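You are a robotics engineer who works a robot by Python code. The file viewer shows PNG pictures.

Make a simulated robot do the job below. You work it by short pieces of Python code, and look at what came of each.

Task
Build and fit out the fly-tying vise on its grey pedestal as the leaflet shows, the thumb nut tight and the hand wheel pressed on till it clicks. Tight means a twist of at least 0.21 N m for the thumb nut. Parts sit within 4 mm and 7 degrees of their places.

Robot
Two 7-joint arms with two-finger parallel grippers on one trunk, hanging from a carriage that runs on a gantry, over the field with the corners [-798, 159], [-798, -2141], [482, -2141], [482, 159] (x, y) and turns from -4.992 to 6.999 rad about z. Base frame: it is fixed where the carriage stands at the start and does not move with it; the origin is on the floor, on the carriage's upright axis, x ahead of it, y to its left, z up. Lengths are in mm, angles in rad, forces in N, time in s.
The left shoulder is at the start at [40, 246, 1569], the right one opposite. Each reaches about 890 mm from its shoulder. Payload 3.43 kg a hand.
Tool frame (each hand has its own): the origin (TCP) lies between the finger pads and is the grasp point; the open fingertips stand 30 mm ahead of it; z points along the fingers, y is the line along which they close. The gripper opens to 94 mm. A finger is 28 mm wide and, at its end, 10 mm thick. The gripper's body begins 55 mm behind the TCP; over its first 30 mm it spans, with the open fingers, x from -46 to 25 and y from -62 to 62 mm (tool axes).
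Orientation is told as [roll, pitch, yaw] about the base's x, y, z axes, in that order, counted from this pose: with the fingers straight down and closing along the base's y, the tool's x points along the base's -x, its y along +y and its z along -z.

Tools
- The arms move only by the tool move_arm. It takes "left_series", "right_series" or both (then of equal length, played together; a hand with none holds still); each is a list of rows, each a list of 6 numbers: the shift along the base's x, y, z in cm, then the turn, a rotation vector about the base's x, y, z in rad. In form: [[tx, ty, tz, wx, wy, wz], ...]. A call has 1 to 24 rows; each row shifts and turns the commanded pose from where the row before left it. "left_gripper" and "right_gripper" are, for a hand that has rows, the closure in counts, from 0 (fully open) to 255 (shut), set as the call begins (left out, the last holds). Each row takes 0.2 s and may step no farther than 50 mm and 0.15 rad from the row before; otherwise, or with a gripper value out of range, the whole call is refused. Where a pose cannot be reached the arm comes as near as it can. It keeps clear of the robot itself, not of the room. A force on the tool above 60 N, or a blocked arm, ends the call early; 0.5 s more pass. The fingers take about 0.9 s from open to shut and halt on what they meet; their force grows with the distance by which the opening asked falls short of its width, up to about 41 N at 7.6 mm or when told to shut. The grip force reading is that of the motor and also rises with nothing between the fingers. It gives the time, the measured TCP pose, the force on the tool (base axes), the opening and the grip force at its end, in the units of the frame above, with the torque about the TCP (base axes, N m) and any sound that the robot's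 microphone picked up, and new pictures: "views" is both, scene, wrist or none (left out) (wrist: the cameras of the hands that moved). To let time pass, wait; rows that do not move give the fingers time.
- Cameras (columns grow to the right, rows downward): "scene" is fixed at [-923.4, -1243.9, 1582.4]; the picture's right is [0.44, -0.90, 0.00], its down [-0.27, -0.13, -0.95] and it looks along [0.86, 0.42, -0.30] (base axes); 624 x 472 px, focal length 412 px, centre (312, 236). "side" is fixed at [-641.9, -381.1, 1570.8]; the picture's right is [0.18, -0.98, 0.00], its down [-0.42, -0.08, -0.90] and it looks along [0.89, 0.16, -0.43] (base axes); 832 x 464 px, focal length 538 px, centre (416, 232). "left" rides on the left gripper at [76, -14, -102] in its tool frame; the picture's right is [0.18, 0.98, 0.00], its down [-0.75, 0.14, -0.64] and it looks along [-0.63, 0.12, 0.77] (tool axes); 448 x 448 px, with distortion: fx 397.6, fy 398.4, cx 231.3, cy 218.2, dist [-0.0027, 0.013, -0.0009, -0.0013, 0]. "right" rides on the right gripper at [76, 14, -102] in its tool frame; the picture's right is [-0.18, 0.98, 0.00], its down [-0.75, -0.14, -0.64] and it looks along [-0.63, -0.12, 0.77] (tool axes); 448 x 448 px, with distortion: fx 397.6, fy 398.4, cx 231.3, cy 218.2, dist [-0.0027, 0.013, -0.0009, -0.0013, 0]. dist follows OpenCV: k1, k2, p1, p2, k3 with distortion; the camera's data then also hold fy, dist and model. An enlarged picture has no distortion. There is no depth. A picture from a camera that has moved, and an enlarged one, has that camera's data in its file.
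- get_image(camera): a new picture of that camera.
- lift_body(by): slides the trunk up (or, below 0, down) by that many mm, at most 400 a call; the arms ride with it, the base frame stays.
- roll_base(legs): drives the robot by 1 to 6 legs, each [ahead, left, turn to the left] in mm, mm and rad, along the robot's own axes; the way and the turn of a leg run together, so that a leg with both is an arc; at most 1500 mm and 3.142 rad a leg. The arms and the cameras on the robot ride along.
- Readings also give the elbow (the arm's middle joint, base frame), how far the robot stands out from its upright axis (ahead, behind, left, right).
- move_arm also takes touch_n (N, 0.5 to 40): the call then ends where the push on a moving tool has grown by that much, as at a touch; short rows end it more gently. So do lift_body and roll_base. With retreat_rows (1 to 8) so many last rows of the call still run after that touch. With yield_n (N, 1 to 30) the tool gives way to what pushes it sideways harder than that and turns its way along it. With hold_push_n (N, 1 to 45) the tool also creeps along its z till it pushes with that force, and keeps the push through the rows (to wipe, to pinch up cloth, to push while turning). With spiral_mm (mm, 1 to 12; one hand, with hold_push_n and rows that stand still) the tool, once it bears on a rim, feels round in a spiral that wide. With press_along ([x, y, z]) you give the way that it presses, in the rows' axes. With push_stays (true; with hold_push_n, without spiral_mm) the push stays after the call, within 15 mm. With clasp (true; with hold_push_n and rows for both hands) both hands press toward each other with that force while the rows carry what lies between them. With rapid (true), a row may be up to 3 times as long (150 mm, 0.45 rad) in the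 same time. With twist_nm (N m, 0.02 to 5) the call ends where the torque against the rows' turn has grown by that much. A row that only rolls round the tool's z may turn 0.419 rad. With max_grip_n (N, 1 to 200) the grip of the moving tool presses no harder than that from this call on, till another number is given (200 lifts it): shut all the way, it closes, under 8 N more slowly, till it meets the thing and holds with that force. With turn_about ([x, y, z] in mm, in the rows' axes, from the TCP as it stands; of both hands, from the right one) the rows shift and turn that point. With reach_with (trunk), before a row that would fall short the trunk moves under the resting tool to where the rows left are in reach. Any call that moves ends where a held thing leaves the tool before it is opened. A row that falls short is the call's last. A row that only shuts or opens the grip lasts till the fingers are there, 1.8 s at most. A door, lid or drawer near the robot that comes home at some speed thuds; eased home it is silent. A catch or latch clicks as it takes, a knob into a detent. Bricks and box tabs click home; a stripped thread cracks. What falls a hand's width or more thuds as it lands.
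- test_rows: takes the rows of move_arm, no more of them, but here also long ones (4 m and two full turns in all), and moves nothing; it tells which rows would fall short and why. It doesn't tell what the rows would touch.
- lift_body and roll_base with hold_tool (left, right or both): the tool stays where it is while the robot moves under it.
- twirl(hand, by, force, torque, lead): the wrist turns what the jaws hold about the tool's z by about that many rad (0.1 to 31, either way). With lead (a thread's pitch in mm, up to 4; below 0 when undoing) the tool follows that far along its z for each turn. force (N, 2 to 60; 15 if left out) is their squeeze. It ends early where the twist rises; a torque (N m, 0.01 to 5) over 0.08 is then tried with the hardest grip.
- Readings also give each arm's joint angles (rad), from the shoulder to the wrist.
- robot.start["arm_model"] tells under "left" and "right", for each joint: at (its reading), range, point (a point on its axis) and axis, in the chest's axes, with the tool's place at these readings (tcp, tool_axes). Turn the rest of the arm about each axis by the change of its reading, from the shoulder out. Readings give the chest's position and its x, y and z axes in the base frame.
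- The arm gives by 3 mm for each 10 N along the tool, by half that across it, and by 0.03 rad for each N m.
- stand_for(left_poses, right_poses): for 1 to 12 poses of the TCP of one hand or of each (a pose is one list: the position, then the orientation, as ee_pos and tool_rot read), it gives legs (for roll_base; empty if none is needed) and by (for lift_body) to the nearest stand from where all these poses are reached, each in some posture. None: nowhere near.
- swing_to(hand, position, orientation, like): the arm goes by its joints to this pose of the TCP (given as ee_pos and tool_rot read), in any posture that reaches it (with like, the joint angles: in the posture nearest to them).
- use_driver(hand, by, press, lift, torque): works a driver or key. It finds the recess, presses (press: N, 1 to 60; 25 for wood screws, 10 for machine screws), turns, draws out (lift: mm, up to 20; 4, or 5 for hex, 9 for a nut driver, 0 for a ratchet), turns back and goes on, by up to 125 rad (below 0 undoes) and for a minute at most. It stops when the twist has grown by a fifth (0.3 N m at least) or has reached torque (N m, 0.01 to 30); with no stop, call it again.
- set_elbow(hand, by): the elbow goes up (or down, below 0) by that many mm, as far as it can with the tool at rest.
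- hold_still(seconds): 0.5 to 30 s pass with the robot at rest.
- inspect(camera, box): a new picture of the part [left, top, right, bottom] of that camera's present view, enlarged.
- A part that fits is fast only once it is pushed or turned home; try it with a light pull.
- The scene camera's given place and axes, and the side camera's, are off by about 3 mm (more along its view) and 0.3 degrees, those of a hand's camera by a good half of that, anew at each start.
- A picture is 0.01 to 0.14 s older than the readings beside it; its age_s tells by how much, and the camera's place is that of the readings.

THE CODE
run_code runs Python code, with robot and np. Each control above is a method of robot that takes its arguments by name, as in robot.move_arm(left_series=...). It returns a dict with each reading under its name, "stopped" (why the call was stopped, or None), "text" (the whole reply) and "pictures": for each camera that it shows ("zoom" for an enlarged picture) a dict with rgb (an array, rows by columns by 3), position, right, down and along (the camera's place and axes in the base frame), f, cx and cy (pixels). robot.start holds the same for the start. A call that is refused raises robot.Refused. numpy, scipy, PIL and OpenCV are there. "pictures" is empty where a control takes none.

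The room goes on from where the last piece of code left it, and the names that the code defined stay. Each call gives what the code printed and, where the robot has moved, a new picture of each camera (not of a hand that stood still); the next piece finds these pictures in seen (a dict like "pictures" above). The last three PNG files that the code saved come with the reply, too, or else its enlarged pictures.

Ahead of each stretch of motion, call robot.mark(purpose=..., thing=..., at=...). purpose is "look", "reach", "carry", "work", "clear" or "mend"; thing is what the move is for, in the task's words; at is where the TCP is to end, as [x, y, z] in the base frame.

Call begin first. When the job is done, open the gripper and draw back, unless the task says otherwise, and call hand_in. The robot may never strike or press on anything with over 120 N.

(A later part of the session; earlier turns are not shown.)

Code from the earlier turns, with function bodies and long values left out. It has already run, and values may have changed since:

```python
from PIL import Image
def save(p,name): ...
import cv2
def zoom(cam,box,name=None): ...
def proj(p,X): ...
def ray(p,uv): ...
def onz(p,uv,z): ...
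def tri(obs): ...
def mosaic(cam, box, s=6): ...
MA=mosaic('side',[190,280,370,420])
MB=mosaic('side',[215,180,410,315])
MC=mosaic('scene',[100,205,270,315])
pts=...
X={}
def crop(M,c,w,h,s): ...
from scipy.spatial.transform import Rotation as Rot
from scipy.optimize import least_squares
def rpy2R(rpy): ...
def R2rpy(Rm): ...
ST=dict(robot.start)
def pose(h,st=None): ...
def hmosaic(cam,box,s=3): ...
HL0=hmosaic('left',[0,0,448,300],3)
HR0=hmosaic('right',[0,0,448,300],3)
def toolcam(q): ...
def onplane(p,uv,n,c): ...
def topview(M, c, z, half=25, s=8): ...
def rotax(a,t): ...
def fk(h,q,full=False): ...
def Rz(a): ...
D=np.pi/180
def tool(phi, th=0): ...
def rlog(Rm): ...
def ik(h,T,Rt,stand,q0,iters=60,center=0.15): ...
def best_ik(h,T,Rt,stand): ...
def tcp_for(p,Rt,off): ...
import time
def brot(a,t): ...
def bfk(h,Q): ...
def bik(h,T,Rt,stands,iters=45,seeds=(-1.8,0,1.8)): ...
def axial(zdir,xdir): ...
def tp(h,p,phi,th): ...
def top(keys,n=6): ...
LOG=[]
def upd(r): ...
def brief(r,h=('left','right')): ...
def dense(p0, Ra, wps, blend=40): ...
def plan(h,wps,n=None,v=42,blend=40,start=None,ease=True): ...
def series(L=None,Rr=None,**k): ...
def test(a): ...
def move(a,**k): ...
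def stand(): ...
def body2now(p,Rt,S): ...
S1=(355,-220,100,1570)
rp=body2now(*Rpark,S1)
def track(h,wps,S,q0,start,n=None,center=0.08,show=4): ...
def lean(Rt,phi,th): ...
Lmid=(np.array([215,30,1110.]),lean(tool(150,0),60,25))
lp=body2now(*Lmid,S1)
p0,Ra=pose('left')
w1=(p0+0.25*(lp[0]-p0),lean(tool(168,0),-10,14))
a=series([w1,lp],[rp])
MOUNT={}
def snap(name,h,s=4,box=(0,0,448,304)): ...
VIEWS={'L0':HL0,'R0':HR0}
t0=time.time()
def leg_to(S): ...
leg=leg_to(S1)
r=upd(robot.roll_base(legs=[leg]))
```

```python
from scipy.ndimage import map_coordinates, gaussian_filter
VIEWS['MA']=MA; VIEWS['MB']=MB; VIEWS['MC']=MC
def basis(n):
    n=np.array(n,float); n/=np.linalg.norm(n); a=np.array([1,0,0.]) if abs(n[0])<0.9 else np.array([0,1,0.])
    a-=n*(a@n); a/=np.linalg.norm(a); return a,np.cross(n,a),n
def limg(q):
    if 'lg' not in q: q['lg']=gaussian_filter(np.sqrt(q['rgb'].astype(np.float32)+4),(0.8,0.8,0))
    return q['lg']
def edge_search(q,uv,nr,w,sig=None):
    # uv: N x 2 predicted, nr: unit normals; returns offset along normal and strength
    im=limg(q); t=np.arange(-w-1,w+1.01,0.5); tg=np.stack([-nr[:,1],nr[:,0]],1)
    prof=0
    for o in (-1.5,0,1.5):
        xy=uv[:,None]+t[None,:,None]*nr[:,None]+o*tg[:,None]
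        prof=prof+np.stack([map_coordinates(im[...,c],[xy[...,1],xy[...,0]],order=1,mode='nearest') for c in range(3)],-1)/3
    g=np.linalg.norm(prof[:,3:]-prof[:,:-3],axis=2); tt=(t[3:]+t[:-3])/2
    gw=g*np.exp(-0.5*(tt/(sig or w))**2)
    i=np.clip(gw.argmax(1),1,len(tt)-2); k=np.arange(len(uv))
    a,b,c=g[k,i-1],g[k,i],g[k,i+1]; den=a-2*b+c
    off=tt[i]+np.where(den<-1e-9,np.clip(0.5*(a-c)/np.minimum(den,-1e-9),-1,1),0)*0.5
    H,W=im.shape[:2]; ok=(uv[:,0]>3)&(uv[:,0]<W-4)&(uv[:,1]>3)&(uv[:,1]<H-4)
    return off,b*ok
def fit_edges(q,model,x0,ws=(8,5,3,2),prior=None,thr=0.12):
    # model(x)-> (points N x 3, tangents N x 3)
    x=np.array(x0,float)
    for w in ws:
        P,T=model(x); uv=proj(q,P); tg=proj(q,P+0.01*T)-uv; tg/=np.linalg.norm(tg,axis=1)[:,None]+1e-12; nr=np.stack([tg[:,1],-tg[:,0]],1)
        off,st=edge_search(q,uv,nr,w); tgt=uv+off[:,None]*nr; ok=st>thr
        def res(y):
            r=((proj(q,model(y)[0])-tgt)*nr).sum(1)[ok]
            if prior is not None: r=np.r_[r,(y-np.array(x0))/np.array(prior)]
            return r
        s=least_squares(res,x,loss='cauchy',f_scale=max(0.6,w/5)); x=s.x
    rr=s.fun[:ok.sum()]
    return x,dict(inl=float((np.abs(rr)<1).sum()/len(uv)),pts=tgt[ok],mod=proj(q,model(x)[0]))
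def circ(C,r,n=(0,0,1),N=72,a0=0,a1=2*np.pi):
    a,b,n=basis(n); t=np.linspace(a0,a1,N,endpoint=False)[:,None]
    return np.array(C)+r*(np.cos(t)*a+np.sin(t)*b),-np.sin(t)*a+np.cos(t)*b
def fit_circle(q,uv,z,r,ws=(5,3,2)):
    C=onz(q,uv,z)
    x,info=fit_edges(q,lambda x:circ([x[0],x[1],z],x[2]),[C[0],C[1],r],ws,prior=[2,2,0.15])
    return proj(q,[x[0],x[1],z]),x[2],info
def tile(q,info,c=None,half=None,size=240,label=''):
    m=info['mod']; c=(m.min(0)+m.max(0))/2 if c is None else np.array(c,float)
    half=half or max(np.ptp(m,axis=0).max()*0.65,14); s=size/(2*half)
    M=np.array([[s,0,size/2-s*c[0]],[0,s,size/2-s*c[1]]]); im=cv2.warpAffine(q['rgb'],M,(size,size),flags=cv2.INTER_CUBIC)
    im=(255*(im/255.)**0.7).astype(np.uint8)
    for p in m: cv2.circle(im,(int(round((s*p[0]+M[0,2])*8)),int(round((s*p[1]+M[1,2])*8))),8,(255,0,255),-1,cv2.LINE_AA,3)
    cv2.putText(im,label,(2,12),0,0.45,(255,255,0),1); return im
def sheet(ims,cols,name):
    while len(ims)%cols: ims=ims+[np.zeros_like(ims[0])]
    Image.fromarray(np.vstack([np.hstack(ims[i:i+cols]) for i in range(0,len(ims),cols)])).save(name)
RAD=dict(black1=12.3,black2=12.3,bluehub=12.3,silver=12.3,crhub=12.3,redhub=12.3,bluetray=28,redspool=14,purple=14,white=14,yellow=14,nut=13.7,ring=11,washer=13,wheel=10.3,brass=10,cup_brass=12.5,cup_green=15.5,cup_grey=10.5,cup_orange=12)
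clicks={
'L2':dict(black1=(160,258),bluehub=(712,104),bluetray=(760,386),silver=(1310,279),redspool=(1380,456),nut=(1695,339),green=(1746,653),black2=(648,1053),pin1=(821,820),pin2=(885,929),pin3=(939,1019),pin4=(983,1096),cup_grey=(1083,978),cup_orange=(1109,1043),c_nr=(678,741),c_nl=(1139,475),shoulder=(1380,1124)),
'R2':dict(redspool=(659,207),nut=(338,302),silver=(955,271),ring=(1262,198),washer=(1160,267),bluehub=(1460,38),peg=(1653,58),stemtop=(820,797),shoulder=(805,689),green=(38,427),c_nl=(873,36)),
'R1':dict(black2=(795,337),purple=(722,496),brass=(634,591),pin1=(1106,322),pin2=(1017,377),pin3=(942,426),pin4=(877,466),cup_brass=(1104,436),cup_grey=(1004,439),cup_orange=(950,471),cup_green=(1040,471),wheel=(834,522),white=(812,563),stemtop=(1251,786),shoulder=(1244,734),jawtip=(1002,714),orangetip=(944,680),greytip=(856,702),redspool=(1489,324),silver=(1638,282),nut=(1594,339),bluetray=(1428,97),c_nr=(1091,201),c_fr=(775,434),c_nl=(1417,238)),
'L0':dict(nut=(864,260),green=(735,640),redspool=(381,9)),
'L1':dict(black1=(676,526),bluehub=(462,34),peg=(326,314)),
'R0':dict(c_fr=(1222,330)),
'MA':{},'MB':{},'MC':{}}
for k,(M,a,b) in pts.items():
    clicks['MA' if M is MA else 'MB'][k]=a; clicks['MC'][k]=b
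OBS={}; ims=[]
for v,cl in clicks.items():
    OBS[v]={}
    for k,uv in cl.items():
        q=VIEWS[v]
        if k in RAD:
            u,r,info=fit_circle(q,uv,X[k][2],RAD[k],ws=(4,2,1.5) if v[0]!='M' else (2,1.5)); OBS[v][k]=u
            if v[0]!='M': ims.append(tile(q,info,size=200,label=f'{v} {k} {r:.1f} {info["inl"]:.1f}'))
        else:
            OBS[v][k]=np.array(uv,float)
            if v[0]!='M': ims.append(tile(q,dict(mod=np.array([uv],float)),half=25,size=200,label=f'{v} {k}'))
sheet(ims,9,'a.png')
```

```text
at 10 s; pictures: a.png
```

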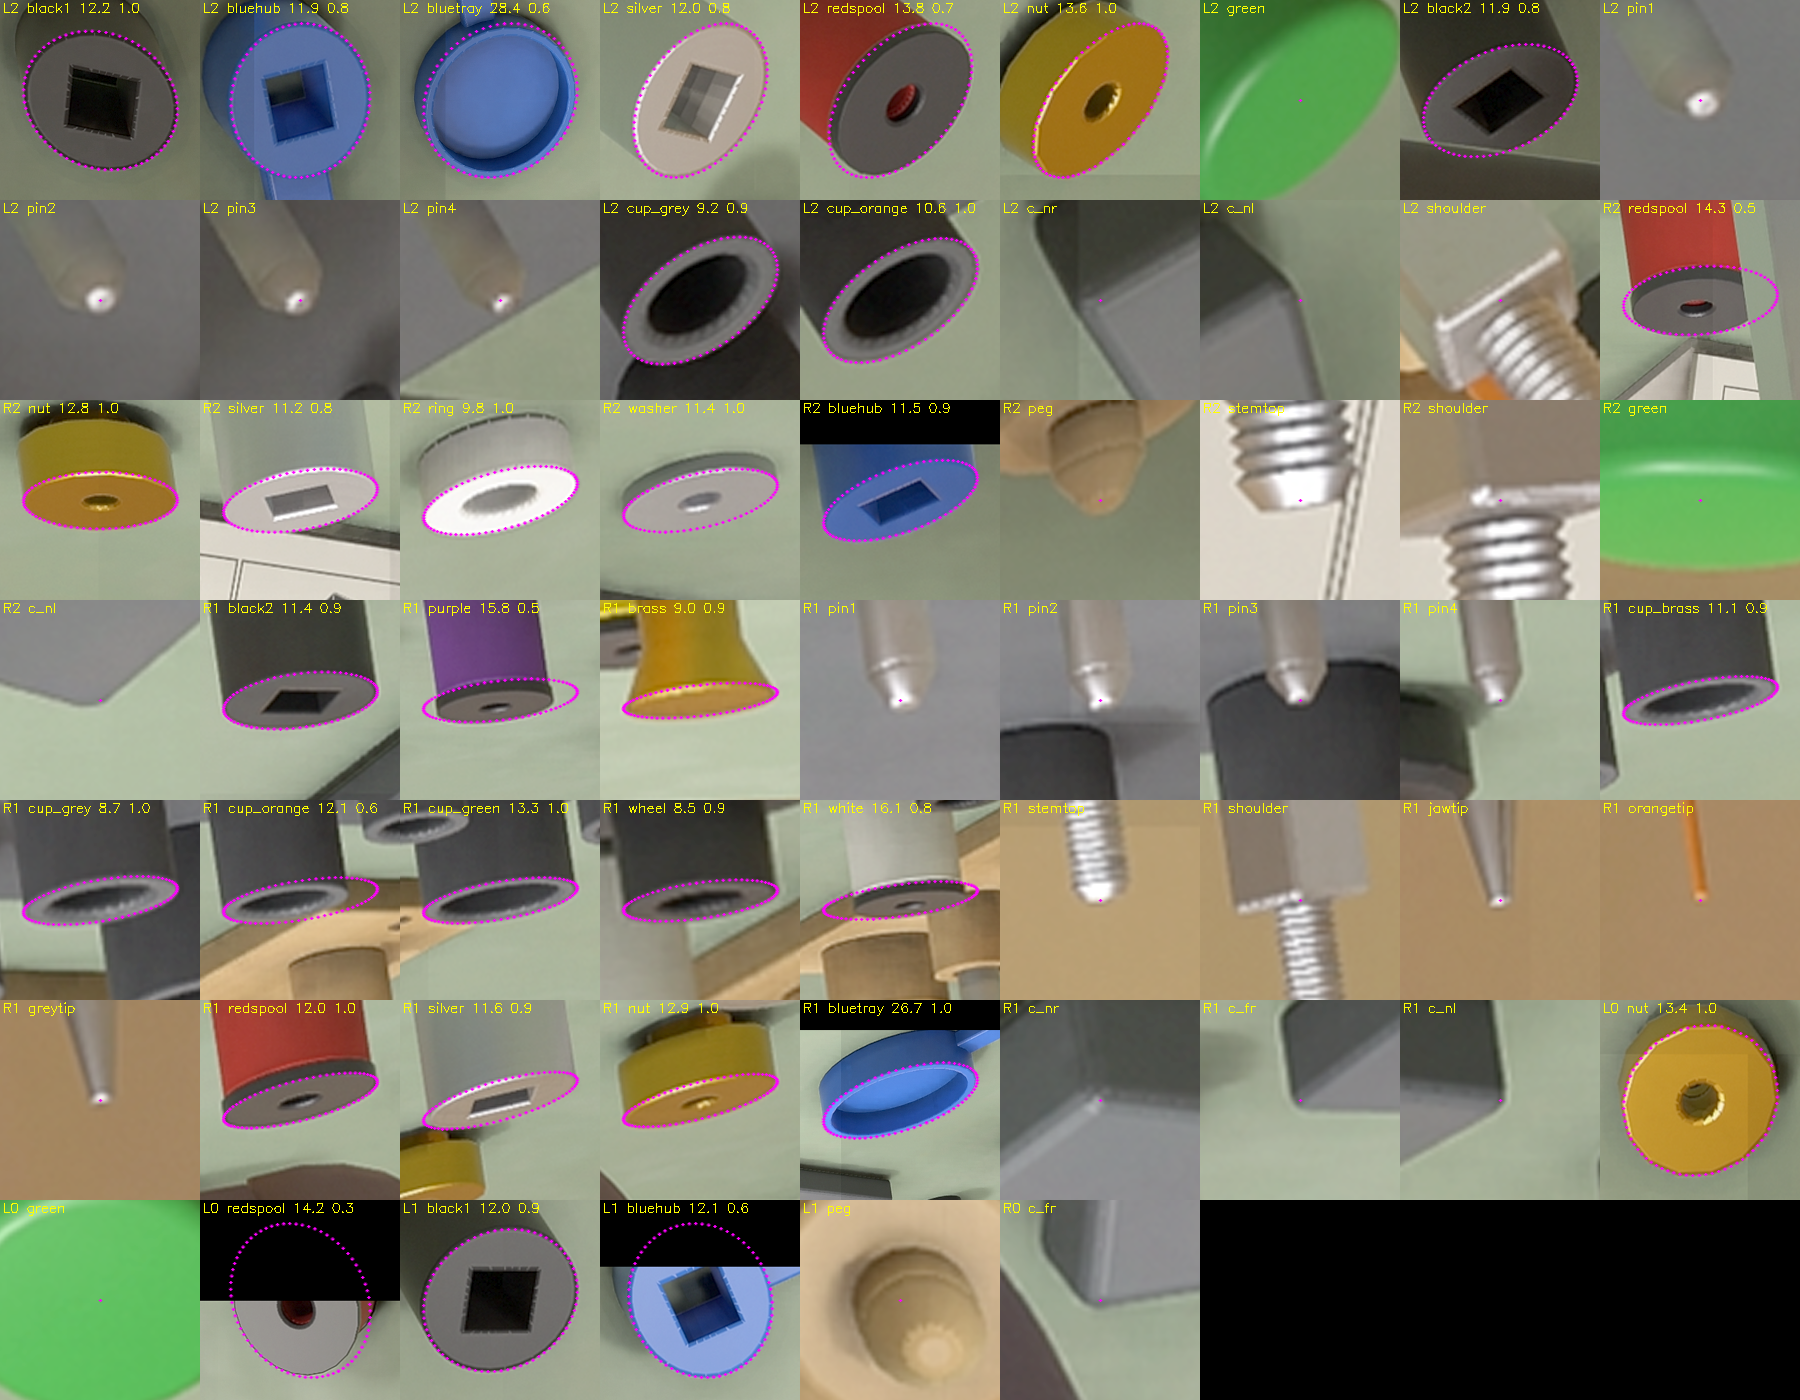

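```python
RAD.update(black1=11.9,black2=11.9,bluehub=11.9,silver=11.9,crhub=11.9,redhub=11.9,bluetray=27.5,redspool=12.5,purple=12.5,white=12.5,yellow=12.5,nut=13.1,ring=10,washer=12,wheel=9,brass=9.4,cup_brass=11.5,cup_green=14,cup_grey=9,cup_orange=10.4)
clicks['L2']['shoulder']=(1381,1130); clicks['L2']['c_nr']=(675,743); clicks['L2']['c_nl']=(1139,476); clicks['R2']['c_nl']=(869,37); clicks['R2']['stemtop']=(818,799); clicks['R2']['peg']=(1653,60); clicks['L1']['peg']=(334,327); clicks['R0']['c_fr']=(1220,331); clicks['L0']['green']=(735,641)
GRP={'MA':'side','MB':'side','MC':'scene'}
DEL={}
def corr(q,d):
    o=dict(q); dR=Rot.from_rotvec(d[3:]/1000).as_matrix(); o['position']=q['position']+d[:3]
    for k in('right','down','along'): o[k]=dR@q[k]
    return o
def cview(v): 
    limg(VIEWS[v]); return corr(VIEWS[v],DEL.get(GRP.get(v,v),np.zeros(6)))
SIG={}
def remeasure(vs=None):
    ims=[]
    for v,cl in clicks.items():
        if vs and v not in vs: continue
        OBS[v]={}; q=cview(v)
        for k,uv in cl.items():
            if k in RAD:
                u,r,info=fit_circle(q,uv,X[k][2],RAD[k],ws=(4,2,1.5) if v[0]!='M' else (2,1.5))
                good=info['inl']>0.55 and np.linalg.norm(u-uv)<4
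                OBS[v][k]=u if good else np.array(uv,float); SIG[v,k]=0.6 if good else 1.5
                ims.append(tile(q,info,size=200,label=f'{v} {k} {r:.1f} {info["inl"]:.1f}'))
            else:
                OBS[v][k]=np.array(uv,float); SIG[v,k]=2.0 if k[:2]=='c_' or k in('green','shoulder','peg') else 1.0
                ims.append(tile(q,dict(mod=np.array([uv],float)),half=25,size=200,label=f'{v} {k}'))
    return ims
def ba(sp=1.5,sr=3.0,verbose=True):
    names=sorted({k for v in OBS for k in OBS[v]}); gs=sorted({GRP.get(v,v) for v in OBS}); n=len(names)
    x0=np.r_[np.concatenate([X[k] for k in names]),np.concatenate([DEL.get(g,np.zeros(6)) for g in gs])]
    idx={v:[names.index(k) for k in OBS[v]] for v in OBS}; U={v:np.array(list(OBS[v].values())) for v in OBS}; W={v:np.array([SIG[v,k] for k in OBS[v]])[:,None] for v in OBS}
    def res(x):
        P=x[:3*n].reshape(n,3); Dl=x[3*n:].reshape(-1,6); out=[]
        for v in OBS:
            out.append(((proj(corr(VIEWS[v],Dl[gs.index(GRP.get(v,v))]),P[idx[v]])-U[v])/W[v]).ravel())
        for g,d in zip(gs,Dl): out.append(d/([3.5]*3+[5]*3 if g in('side','scene') else [sp]*3+[sr]*3))
        out.append((P-x0[:3*n].reshape(n,3)).ravel()/50)
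        return np.concatenate(out)
    s=least_squares(res,x0,loss='soft_l1',f_scale=1.5)
    for i,k in enumerate(names): X[k]=s.x[3*i:3*i+3]
    for i,g in enumerate(gs): DEL[g]=s.x[3*n+6*i:3*n+6*i+6]
    if verbose:
        for g in gs: print(g,DEL[g], ('tool:',VIEWS[g]['R'].T@DEL[g][:3],VIEWS[g]['R'].T@DEL[g][3:]) if g in VIEWS else '')
        for v in OBS:
            e=proj(cview(v),np.array([X[k] for k in OBS[v]]))-U[v]; m=np.linalg.norm(e,axis=1)
            print(v,'rms',round(float(np.sqrt((m**2).mean())),2),{k:round(float(a),1) for k,a in zip(OBS[v],m) if a>2})
remeasure(); ba(verbose=False); ims=remeasure(); ba()
for k in X: print(k,X[k])
```

```text
L0 [ 0.59 -0.1  -0.86 -0.44 -0.18  0.12] ('tool:', array([-0.59, -0.1 ,  0.86]), array([ 0.44, -0.18, -0.12]))
L1 [-1.08 -2.   -0.34 -1.17  1.06 -3.46] ('tool:', array([-2.23,  0.26,  0.5 ]), array([ 0.07, -2.89,  2.47]))
L2 [ 1.52 -0.52  0.34 -2.43  1.19 -0.14] ('tool:', array([-1.57,  0.44, -0.17]), array([ 2.69, -0.27,  0.03]))
R0 [-0.24  1.09  0.24  1.62  0.15  0.9 ] ('tool:', array([ 0.24,  1.09, -0.24]), array([-1.62,  0.15, -0.9 ]))
R1 [ 0.4   2.3   0.14  0.16 -0.96  0.93] ('tool:', array([-1.2 ,  1.59,  1.22]), array([-0.43, -0.86, -0.95]))
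R2 [-0.33  0.21  0.87 -0.12  0.6  -0.61] ('tool:', array([-0.92,  0.08, -0.26]), array([ 0.15, -0.34,  0.78]))
scene [-1.6  -6.31 -1.9  -0.59  5.35 -2.42] 
side [-2.53  0.16 -0.25  1.64  1.06  2.96] 
L2 rms 1.17 {'c_nl': 3.1}
R2 rms 0.63 {}
R1 rms 1.02 {'white': 2.3, 'bluetray': 2.4}
L0 rms 0.82 {}
L1 rms 1.62 {'black1': 2.6}
R0 rms 0.53 {}
MA rms 1.08 {'bluetray': 2.9}
MB rms 1.01 {'c_nr': 3.8}
MC rms 0.92 {'c_nl': 2.5}
stemtop [ 503.66   98.6  1048.66]
shoulder [ 503.29   98.42 1027.97]
c_nl [424.63 143.06 862.21]
c_nr [424.22  -5.36 862.01]
c_fr [660.03  -6.69 862.08]
pin1 [453.06  18.24 888.55]
pin2 [508.36  18.39 888.42]
pin3 [562.8   18.58 888.9 ]
pin4 [617.13  18.22 888.88]
cup_brass [587.78 117.63 884.66]
cup_green [637.88 119.47 885.08]
cup_grey [592.93  68.52 884.76]
cup_orange [638.3   68.66 884.52]
green [582.52 314.17 915.32]
nut [490.51 330.98 864.73]
redspool [449.45 207.58 880.9 ]
silver [368.77 183.89 897.03]
black2 [519.49 -65.61 873.8 ]
purple [697.23 -17.97 880.96]
brass [762.   -41.7  908.68]
yellow [851.61 -15.03 880.83]
white [839.6   98.56 878.93]
wheel [762.53  74.06 874.91]
jawtip [771.86 167.64 981.52]
jawcollar_top [771.96 167.94 933.09]
orangetip [825.45 166.78 952.54]
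greytip [937.21 167.62 946.48]
rack1 [772.92 168.74 874.64]
rack2 [826.2  168.   875.73]
rack3 [880.56 166.09 876.33]
rack4 [937.81 168.67 875.23]
rack5 [988.12 164.4  877.53]
bluehub [278.2   73.56 865.01]
bluetray [342.56  58.37 862.3 ]
black1 [249.23 -34.29 874.3 ]
ring [231.34 177.37 857.05]
washer [210.13 242.1  852.03]
crhub [106.44  54.61 864.66]
redhub [ 74.88  -5.13 877.46]
redbore [ 55.13 -30.16 864.65]
crtip [ 63.91 123.63 900.37]
crbend [ 56.97 114.65 851.35]
peg [223.08  49.08 871.34]
at 10 s; pictures: none, as the robot has not moved
```

```python
FC={'L2':[(399,362),(406,638),(1470,551),(1361,788)],'R2':[(1424,372),(1421,654),(370,557),(477,790)]}
ims=[]
for v in FC:
    for uv in FC[v]: ims.append(tile(VIEWS[v],dict(mod=np.array([uv],float)),half=50,size=400,label=f'{v} {uv}'))
sheet(ims,4,'a.png')
NOMR={}
for h,s in(('left','L'),('right','R')):
    Cs=[np.stack([toolcam(VIEWS[s+i])[k] for k in('right','down','along')],1) for i in '012']
    NOMR[h]=Rot.from_matrix(np.array(Cs)).mean().as_matrix()
M_=np.diag([1,-1,1.]); a=NOMR['left']; b=M_@NOMR['right']@np.diag([-1,1,1.]); print(1000*rlog(a@b.T))
m=Rot.from_matrix(np.array([a,b])).mean().as_matrix(); np.set_printoptions(precision=4); print(m); np.set_printoptions(precision=2)
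```

```text
[0.45 1.22 1.63]
[[ 0.1835 -0.7537 -0.631 ]
 [ 0.983   0.1406  0.118 ]
 [-0.0003 -0.642   0.7667]]
at 10 s; pictures: a.png
```

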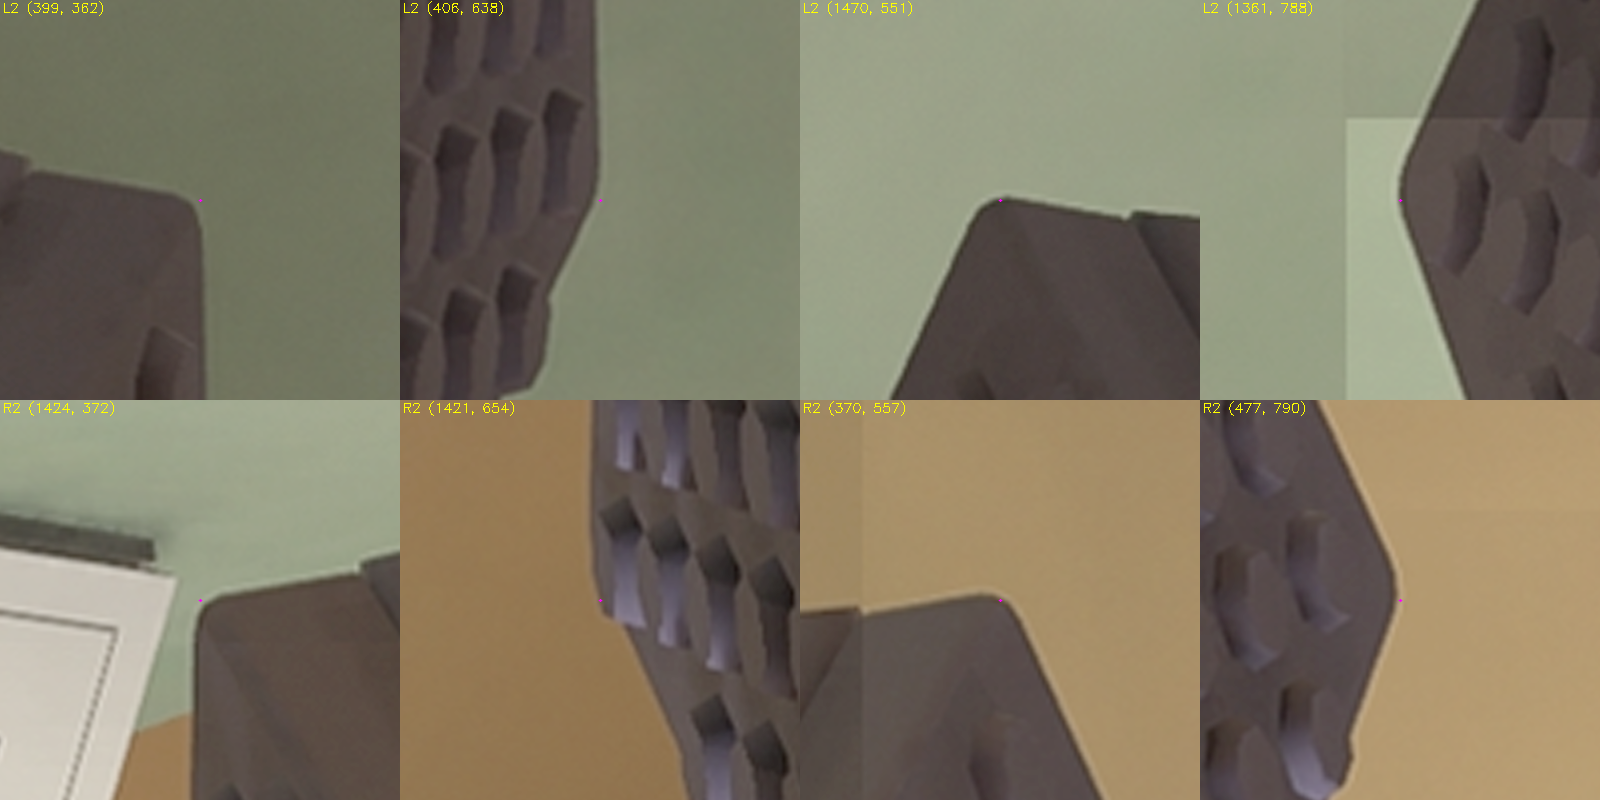

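```python
FC={'L2':[(399.3,361.3),(405.5,637),(1466,549.7),(1360,786)],'R2':[(1423,372),(1421,648),(371.5,554.5),(477.5,788)]}
NOMR={'left':m,'right':M_@m@np.diag([-1,1,1.])}; NOMP={'left':np.array([76,-14,-102.]),'right':np.array([76,14,-102.])}
def mcam(q,h,d):
    C=Rot.from_rotvec(np.array(d[3:])/1000).as_matrix()@NOMR[h]
    o=dict(q); o.update(position=NOMP[h]+d[:3],right=C[:,0],down=C[:,1],along=C[:,2]); return o
def res(x):
    w,dy,zt=x[12:]; out=[]
    for i,(v,h,s) in enumerate((('L2','left',-1),('R2','right',1))):
        y=47+dy; P=np.array([[w,s*y,zt],[-w,s*y,zt],[w,-s*y,zt],[-w,-s*y,zt]])
        out.append((proj(mcam(VIEWS[v],h,x[6*i:6*i+6]),P)-np.array(FC[v])).ravel()/1.0)
        out.append(x[6*i:6*i+6]/([1.5]*3+[2.5]*3))
    out.append([(dy-0.5)/0.6,(zt-30)/0.5])
    return np.concatenate(out)
s=least_squares(res,np.r_[np.zeros(12),14,0.5,30]); print(s.x,s.fun)
MD={'left':s.x[:6].copy(),'right':s.x[6:12].copy()}
ZT=850.0
S=stand(); print(S)
def chk(h,T,Rt,S=None):
    sc,q=bik(h,T,Rt,[S or stand()]); return round(float(sc[0]),2),q[0]
for n,a in dict(b1=tp('left',[249,-34,854],47,50),lo=tp('left',[503.5,98.5,878],0,50),lo20=tp('left',[503.5,98.5,878],20,50),hi=tp('left',[503.5,98.5,1065],0,50),blue=tp('left',[278,74,854],167,48),blue2=tp('left',[278,74,854],180,48),silver=tp('left',[369,184,880],50,45),cr=tp('left',[106,55,853],-50,0),crpl=tp('left',[503.5,98.5,1055],-90,0),crpl2=tp('left',[503.5,98.5,965],-90,0),washer=tp('left',[210,242,850],-90,0),nut=tp('right',[490,331,853],-90,0),ring=tp('right',[231,177,851],-60,0)).items(): print(n,chk(*a))
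```

```text
[-1.19  0.    0.76  1.05 -0.66 -1.19 -0.41  2.15 -0.46  2.04  1.52 -1.43 13.83  0.91 29.97] [-0.09 -0.16  0.43  0.56  0.57 -0.66 -0.99  0.35 -0.79  0.    0.51  0.42 -0.26 -0.48  1.24  1.41 -1.08 -2.18 -0.52 -0.24  0.34  0.91 -0.27  1.43 -0.31  0.82
  0.61 -0.57  0.69 -0.07]
(358.3, -227.4, np.float64(98.66731810641144), 1569.2)
b1 (0.43, array([ 0.13,  0.64, -1.68,  1.39,  0.51, -0.05, -2.57]))
lo (0.32, array([ 0.66, -0.08, -1.94,  0.75, -0.2 ,  0.28, -2.52]))
lo20 (0.42, array([ 0.53,  0.02, -1.82,  0.94, -0.  , -0.03, -2.46]))
hi (0.55, array([ 0.76,  0.24, -1.56,  1.56, -0.57, -0.19, -2.45]))
blue (0.09, array([ 0.37, -0.31, -1.59,  0.44,  0.02, -1.51, -0.53]))
blue2 (-0.97, array([ 0.41, -0.4 , -1.4 ,  0.03, -0.  , -1.38, -0.44]))
silver (0.64, array([ 0.46,  0.23, -1.58,  1.11,  0.11, -0.31, -2.35]))
cr (0.62, array([-0.16,  0.21, -0.28,  1.4 , -0.4 , -1.16,  1.23]))
crpl (0.1, array([ 0.19, -0.31, -1.  ,  1.33, -0.02, -1.69,  0.9 ]))
crpl2 (0.08, array([ 0.29, -0.32, -1.  ,  0.99, -0.45, -1.39,  1.32]))
washer (0.17, array([ 0.46, -0.18, -0.3 ,  0.52,  0.04, -1.01,  0.16]))
nut (-0.03, array([ 0.62, -0.04, -0.05,  0.32,  0.  , -0.93,  0.21]))
ring (-0.02, array([ 0.5 , -0.35, -0.65,  0.33, -0.09, -0.93,  0.43]))
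at 10 s; pictures: none, as the robot has not moved
```

```python
cands=[(S[0],S[1],S[2],z) for z in (1569,1550,1530,1510)]+[(S[0]+30,S[1]+25,S[2],z) for z in (1550,1530)]
KK=dict(b1=tp('left',[249,-34,854],47,50),lo=tp('left',[503.5,98.5,878],0,50),hi=tp('left',[503.5,98.5,1065],0,50),blue=tp('left',[278,74,854],167,48),blue150=tp('left',[278,74,854],152,48),blueup=tp('left',[270,74,930],167,48),silver=tp('left',[369,184,880],50,45),cr=tp('left',[106,55,853],-50,0),crpl=tp('left',[503.5,98.5,1055],-90,0),crpl2=tp('left',[503.5,98.5,965],-90,0),washer=tp('left',[210,242,850],-90,0),nut=tp('right',[490,331,853],-90,0),nutpl=tp('right',[503.5,98.5,1055],-90,0),ring=tp('right',[231,177,851],-60,0))
for n,a in KK.items(): print(n.ljust(8),bik(*a,cands)[0])
```

```text
b1       [0.43 0.4  0.37 0.34 0.38 0.35]
lo       [0.32 0.38 0.43 0.47 0.46 0.46]
hi       [0.55 0.56 0.57 0.59 0.52 0.54]
blue     [0.09 0.19 0.26 0.21 0.31 0.23]
blue150  [0.24 0.28 0.33 0.25 0.36 0.28]
blueup   [ 0.14  0.08  0.02 -0.13  0.05  0.  ]
silver   [0.64 0.65 0.65 0.66 0.62 0.62]
cr       [0.62 0.62 0.62 0.6  0.65 0.65]
crpl     [0.1  0.1  0.1  0.09 0.21 0.17]
crpl2    [0.08 0.09 0.09 0.1  0.19 0.2 ]
washer   [0.17 0.3  0.39 0.41 0.45 0.47]
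nut      [-0.03  0.24  0.4   0.41  0.37  0.43]
nutpl    [0.26 0.21 0.15 0.09 0.22 0.16]
ring     [-0.01  0.15  0.2   0.23  0.08  0.14]
at 10 s; pictures: none, as the robot has not moved
```

```python
def square(C,a,yaw,Rm=None,N=9):
    Rm=np.eye(3) if Rm is None else Rm
    P=[];T=[]
    for k in range(4):
        t=yaw+k*np.pi/2; n=np.array([np.cos(t),np.sin(t),0]); e=np.array([-np.sin(t),np.cos(t),0])
        for u in np.linspace(-0.78,0.78,N): P.append(a/2*(n+u*e)); T.append(e)
    return np.array(C)+np.array(P)@Rm.T,np.array(T)@Rm.T
def fit_sq(q,C,yaw,a=10.9,ws=(5,3,2)):
    x,info=fit_edges(q,lambda x:square([x[0],x[1],C[2]],x[3],x[2]*D),[C[0],C[1],yaw,a],ws,prior=[1,1,10,0.3])
    return x,info
ims=[]; YAW={}
for v,k,y in (('L1','black1',47),('L2','black1',47),('L2','bluehub',-13),('L2','silver',-40),('L2','black2',4),('MA','crhub',40),('MA','redhub',-3),('MA','black1',47),('MA','silver',-40),('MA','bluehub',-13)):
    q=cview(v); x,info=fit_sq(q,X[k],y,ws=(5,3,2) if v[0]=='L' else (2,1.5)); print(v,k,x,round(info['inl'],2)); YAW.setdefault(k,[]).append(x[2]); ims.append(tile(q,info,size=300,label=v+k))
sheet(ims,5,'a.png')
d=X['bluetray']-X['bluehub']; print(np.arctan2(d[1],d[0])/D,np.hypot(d[0],d[1]))
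```

```text
L1 black1 [248.73 -34.07  46.81  10.86] 1.0
L2 black1 [249.33 -34.27  47.56  10.89] 0.92
L2 bluehub [278.33  73.59 -13.6   10.81] 1.0
L2 silver [368.73 183.77 -40.65  10.8 ] 1.0
L2 black2 [519.67 -65.8    6.83  10.71] 1.0
MA crhub [106.23  54.21  38.95  10.73] 1.0
MA redhub [75.05 -5.01 -4.94 10.67] 1.0
MA black1 [249.25 -34.25  47.33  10.65] 1.0
MA silver [368.43 183.76 -39.63  10.61] 1.0
MA bluehub [278.3   73.74 -13.29  10.48] 1.0
-13.276454493956813 66.12755366656154
at 10 s; pictures: a.png
```

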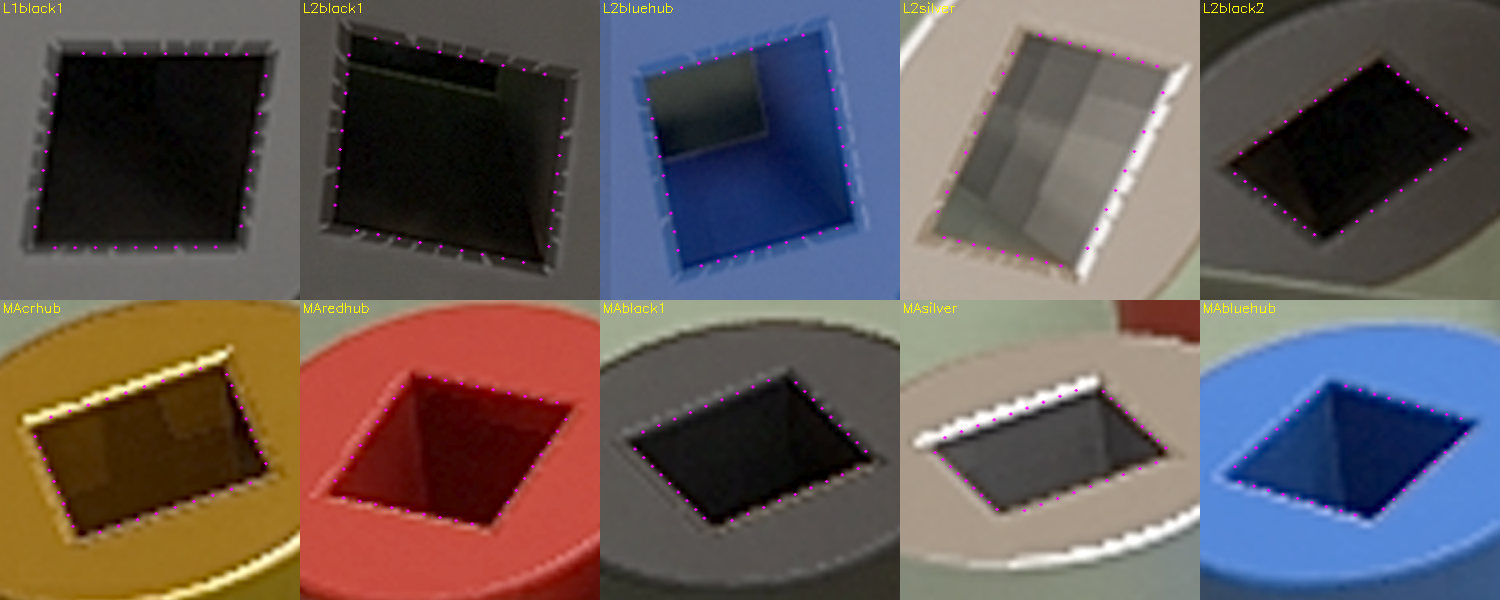

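```python
CN=np.array([-14,0,30.])
def lean_tcp(axis_xy,zc,phi,th,ahead=2.5):
    Rt=tool(phi,th); e=np.array([np.cos(phi*D),np.sin(phi*D),0])
    return np.array([axis_xy[0],axis_xy[1],zc])+ahead*e-Rt@CN,Rt
def cnt(w): return int(round(255*(1-w/94.)))
robot.mark(purpose='reach',thing='black spacer',at=[224.,26.,1084.])
r=upd(robot.lift_body(by=-25)); brief(r); print(ST['chest position'])
G=lean_tcp(X['black1'],ZT+3.5,47,50)
pre=(G[0]+[-10,-11,45],G[1]); print(pre[0])
a=series([pre]); test(a)
a2=series([pre,G]); test(a2)
hi=lean_tcp(X['stemtop'],1070,0,50); lo=lean_tcp(X['stemtop'],878,0,50)
def longrows(h,wps):
    p,Rm=pose(h); out=[]
    for w in wps:
        Rn=Rm if w[1] is None else w[1]
        out.append([float(x) for x in np.r_[(np.array(w[0])-p)/10,rlog(Rn@Rm.T)]]); p,Rm=np.array(w[0],float),Rn
    return {h+'_series':out}
test(longrows('left',[pre,G,(G[0]+[0,0,80],None),(hi[0]-[80,0,0],hi[1]),hi,lo]))
```

```text
t 11.1 stopped: None
  left [223.9, 27.2, 1085.7] [0.432, 0.0, -0.541] F [1.0, 0.8, -0.5] T [0.02, 0.0, 0.01] open 94.0 0.0 q [-0.417, 0.384, -0.387, 2.271, -0.696, -1.216, -0.995]
  right [599.1, -46.5, 1035.1] [0.0, -0.876, 2.368] F [-1.0, 0.0, -0.6] T [-0.01, 0.02, 0.0] open 93.8 0.1 q [-0.942, -0.126, 0.634, 2.04, -1.147, -0.14, -0.195]
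[359.3, -227.2, 1544.4]
[231.4  -53.69 928.51]
{'left_series': 16} every row is in reach
{'left_series': 17} every row is in reach
{'left_series': 6} every row is in reach
at 11 s; pictures: scene, right, left, side
```

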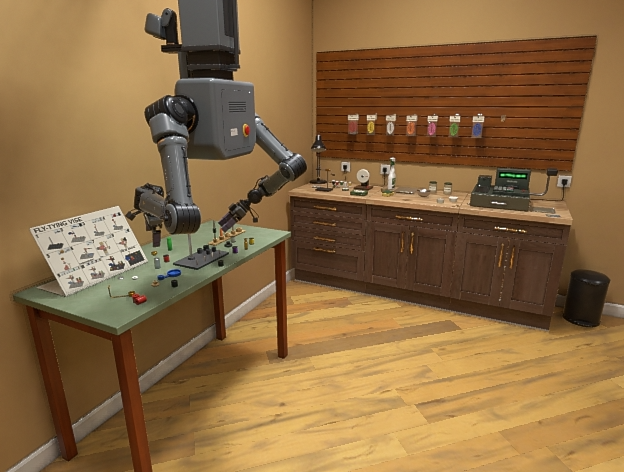

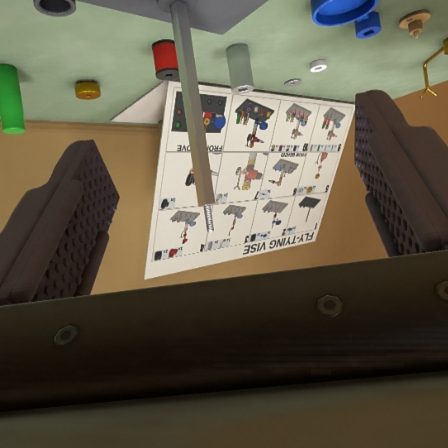

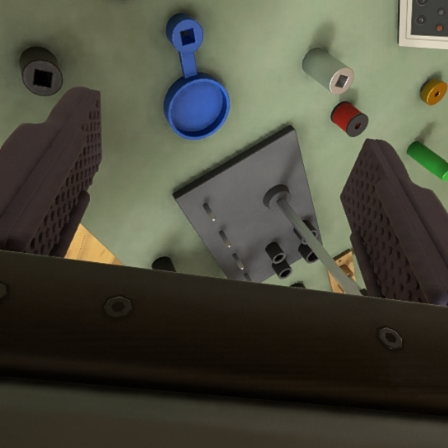

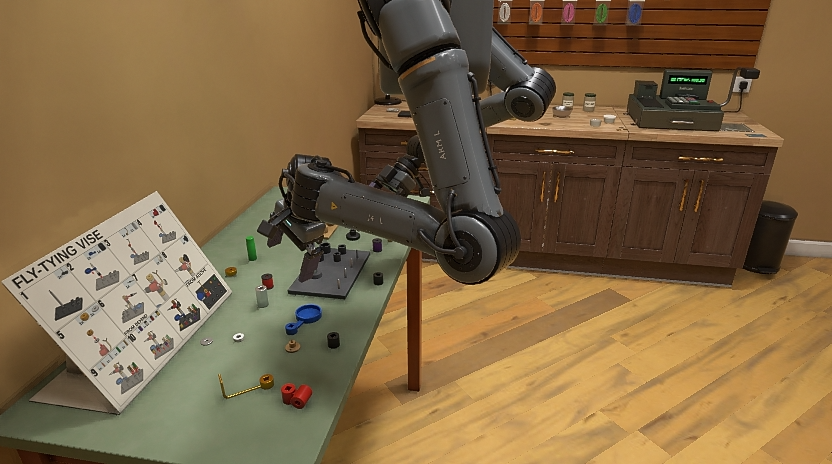

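```python
snap('R3','right')
robot.mark(purpose='reach',thing='black spacer',at=[float(x) for x in pre[0]])
r=move(a,left_gripper=cnt(48))
snap('L3','left'); save(VIEWS['L3'],'a.png')
```

```text
t 14.8 stopped: None
  left [230.8, -54.0, 928.7] [0.001, 0.869, -2.319] F [-0.8, 0.3, -0.3] T [0.03, -0.01, -0.03] open 47.8 0.1 q [-0.105, 0.806, -1.351, 1.733, 0.353, -0.131, -2.796]
  > left joints allow a turn about the tool's z of: [0.349, -6.283]
at 15 s; pictures: scene, left, side, a.png
```

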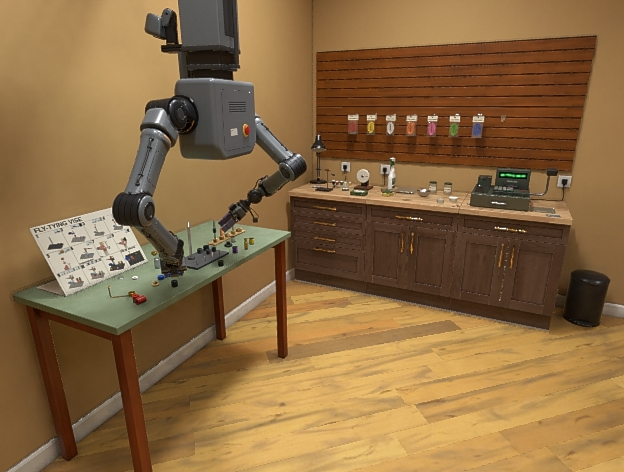

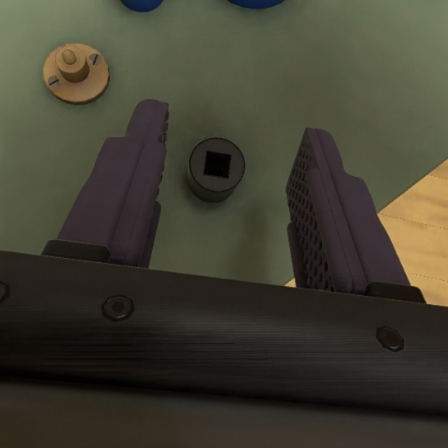

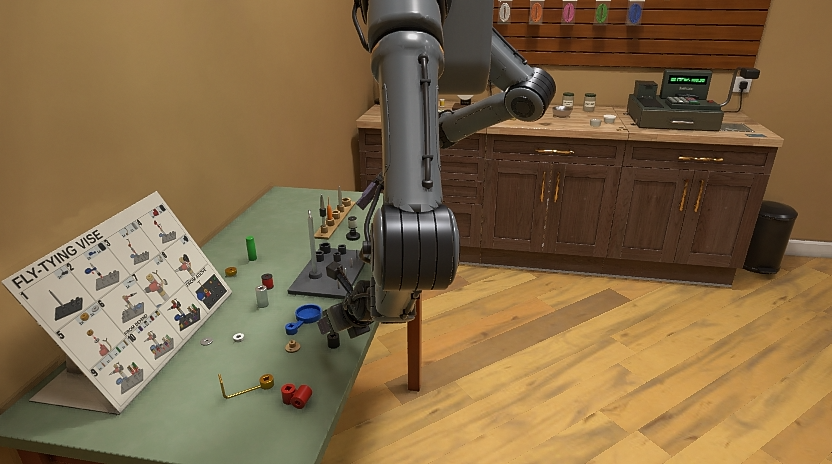

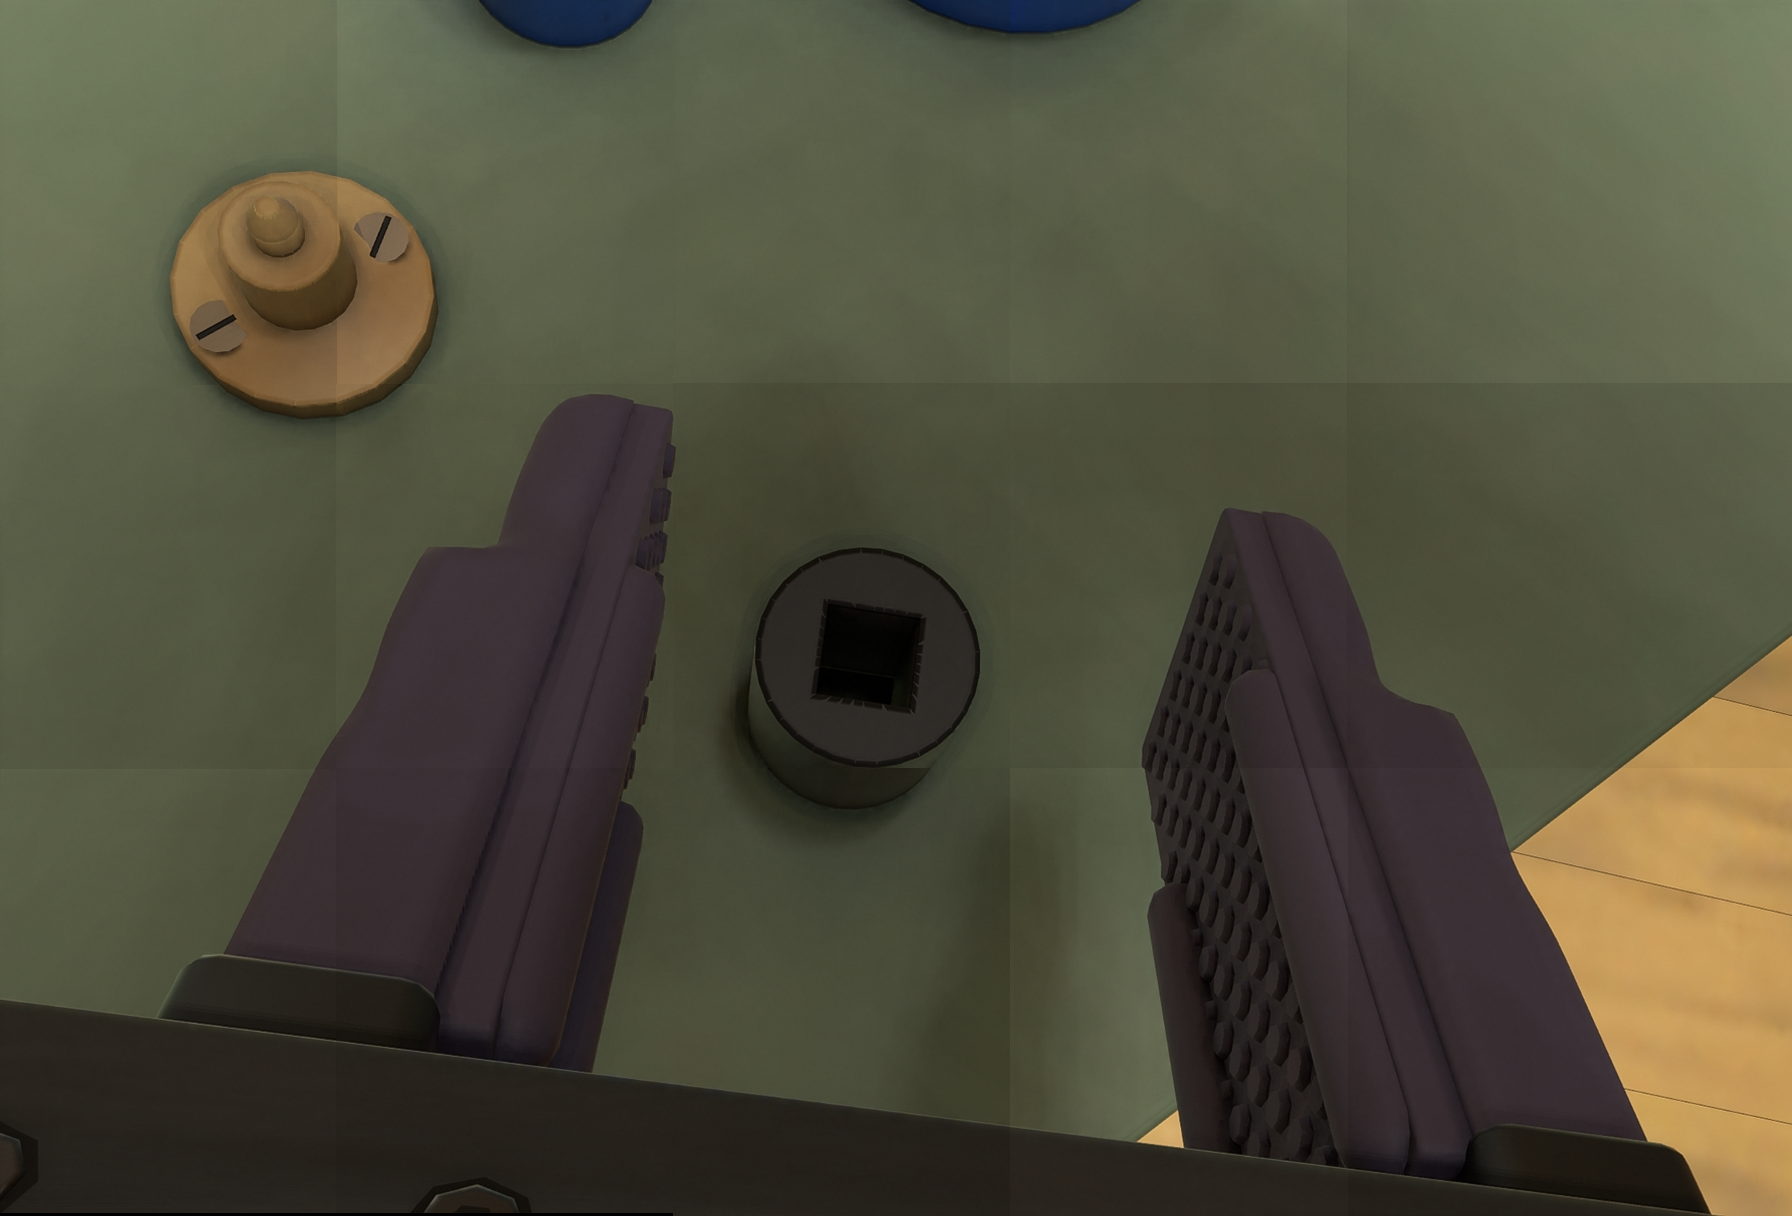

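```python
def prep(q):
    h=q['cam']; C=np.stack([q['right'],q['down'],q['along']],1); U,_,Vt=np.linalg.svd(C); Rc=(U@Vt)@NOMR[h].T
    Rm=Rot.from_matrix(np.array([Rc,q['R']])).mean().as_matrix()
    q['R0']=Rm; q['t0']=((q['position']-Rc@NOMP[h])+q['tcp'])/2
def tpose(v,d=None):
    q=VIEWS[v]
    if 'R0' not in q: prep(q)
    d=DEL.get(v,np.zeros(6)) if d is None else d
    return q['t0']+d[:3],Rot.from_rotvec(d[3:]/1000).as_matrix()@q['R0']
def handcam(v,d=None,md=None):
    q=VIEWS[v]; h=q['cam']; t,Rm=tpose(v,d); c=mcam(q,h,MD[h] if md is None else md)
    c['position']=t+Rm@c['position']
    for k in('right','down','along'): c[k]=Rm@c[k]
    return c
def cview(v):
    q=VIEWS[v]; limg(q)
    return handcam(v) if 'cam' in q else corr(q,DEL.get(GRP.get(v,v),np.zeros(6)))
def tview(v):
    q=VIEWS[v]; limg(q); return mcam(q,q['cam'],MD[q['cam']])
for v in list(DEL):
    if v not in('side','scene'): del DEL[v]
FC['L3']=[(672.5,409),None,(1226,507),(1141.5,758)]
FG=np.array([13.83,0.91,29.97])
from scipy.sparse import lil_matrix
def ba(sp=0.8,sr=1.5,verbose=True,show=None):
    global FG
    names=sorted({k for v in OBS for k in OBS[v]}); gs=sorted({GRP.get(v,v) for v in OBS}); n=len(names); ng=len(gs)
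    x0=np.r_[np.concatenate([X[k] for k in names]),np.concatenate([DEL.get(g,np.zeros(6)) for g in gs]),MD['left'],MD['right'],FG]
    vs=[v for v in OBS if OBS[v]]
    idx={v:[names.index(k) for k in OBS[v]] for v in vs}; U={v:np.array(list(OBS[v].values())) for v in vs}; W={v:np.array([SIG[v,k] for k in OBS[v]])[:,None] for v in vs}
    lite={v:{k:VIEWS[v][k] for k in('position','right','down','along','f','cx','cy')} for v in vs}
    def res(x):
        P=x[:3*n].reshape(n,3); Dl=x[3*n:3*n+6*ng].reshape(-1,6); md={'left':x[-15:-9],'right':x[-9:-3]}; w,dy,zt=x[-3:]; out=[]
        for v in vs:
            d=Dl[gs.index(GRP.get(v,v))]
            c=handcam(v,d,md[VIEWS[v]['cam']]) if 'cam' in VIEWS[v] else corr(lite[v],d)
            out.append(((proj(c,P[idx[v]])-U[v])/W[v]).ravel())
        for g,d in zip(gs,Dl): out.append(d/([3.5]*3+[5]*3 if g in('side','scene') else [sp]*3+[sr]*3))
        out.append((P-x0[:3*n].reshape(n,3)).ravel()/50)
        for v in FC:
            h=VIEWS[v]['cam']; s=-1 if h=='left' else 1; y=VIEWS[v]['open']/2+dy
            Pc=np.array([[w,s*y,zt],[-w,s*y,zt],[w,-s*y,zt],[-w,-s*y,zt]]); ok=[i for i in range(4) if FC[v][i] is not None]
            out.append((proj(mcam(VIEWS[v],h,md[h]),Pc[ok])-np.array([FC[v][i] for i in ok])).ravel()/1.2)
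        for h in md: out.append(md[h]/([1.7]*3+[3.0]*3))
        out.append([(dy-0.5)/0.6,(zt-30)/0.3])
        return np.concatenate(out)
    s=least_squares(res,x0,loss='soft_l1',f_scale=1.5,max_nfev=25)
    for i,k in enumerate(names): X[k]=s.x[3*i:3*i+3].copy()
    for i,g in enumerate(gs): DEL[g]=s.x[3*n+6*i:3*n+6*i+6].copy()
    MD['left']=s.x[-15:-9].copy(); MD['right']=s.x[-9:-3].copy(); FG=s.x[-3:].copy()
    if verbose:
        print('mounts',MD['left'],MD['right'],FG)
        for v in (show or vs):
            e=proj(cview(v),np.array([X[k] for k in OBS[v]]))-U[v]; m=np.linalg.norm(e,axis=1)
            print(v,DEL[GRP.get(v,v)],'rms',round(float(np.sqrt((m**2).mean())),2),{k:round(float(a),1) for k,a in zip(OBS[v],m) if a>2})
clicks['L3']=dict(black1=(868,657),peg=(267,208))
remeasure(['L3']); ba()
save(VIEWS['R3'],'a.png')
for k in('black1','stemtop','shoulder','washer','bluehub'): print(k,X[k])
```

```text
mounts [-1.15  0.03  1.01  1.24 -1.28 -1.1 ] [-0.35  1.96  0.01  0.67 -0.31 -0.87] [13.84  0.9  30.04]
L2 [ 0.01  0.28  0.47  0.27 -0.03 -0.09] rms 1.18 {'c_nl': 3.2}
R2 [ 0.06  0.54 -0.   -0.85  0.62 -0.91] rms 0.66 {}
R1 [ 0.31  0.39  0.13  0.52 -0.31  0.6 ] rms 1.01 {'white': 2.2, 'bluetray': 2.3, 'c_nr': 2.0}
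L0 [-0.35 -0.01 -0.41 -0.03  0.29 -0.12] rms 0.9 {}
L1 [-0.54 -0.35  0.09 -0.19  0.34 -1.06] rms 2.29 {'black1': 3.9}
R0 [-0.08  0.1  -0.    0.08  0.07  0.08] rms 0.22 {}
MA [-2.68  0.61 -1.45  1.52  0.31  3.23] rms 1.03 {'bluetray': 2.9}
MB [-2.68  0.61 -1.45  1.52  0.31  3.23] rms 1.02 {'c_nr': 3.9}
MC [-1.61 -5.56 -2.67 -0.83  4.77 -2.23] rms 0.92 {'c_nl': 2.5}
L3 [ 0.94 -0.92 -0.07 -0.11 -0.14 -0.39] rms 0.5 {}
black1 [249.08 -33.85 874.08]
stemtop [ 502.94   98.91 1048.63]
shoulder [ 502.57   98.76 1027.93]
washer [209.86 242.34 851.82]
bluehub [277.9   73.85 864.88]
at 15 s; pictures: a.png
```

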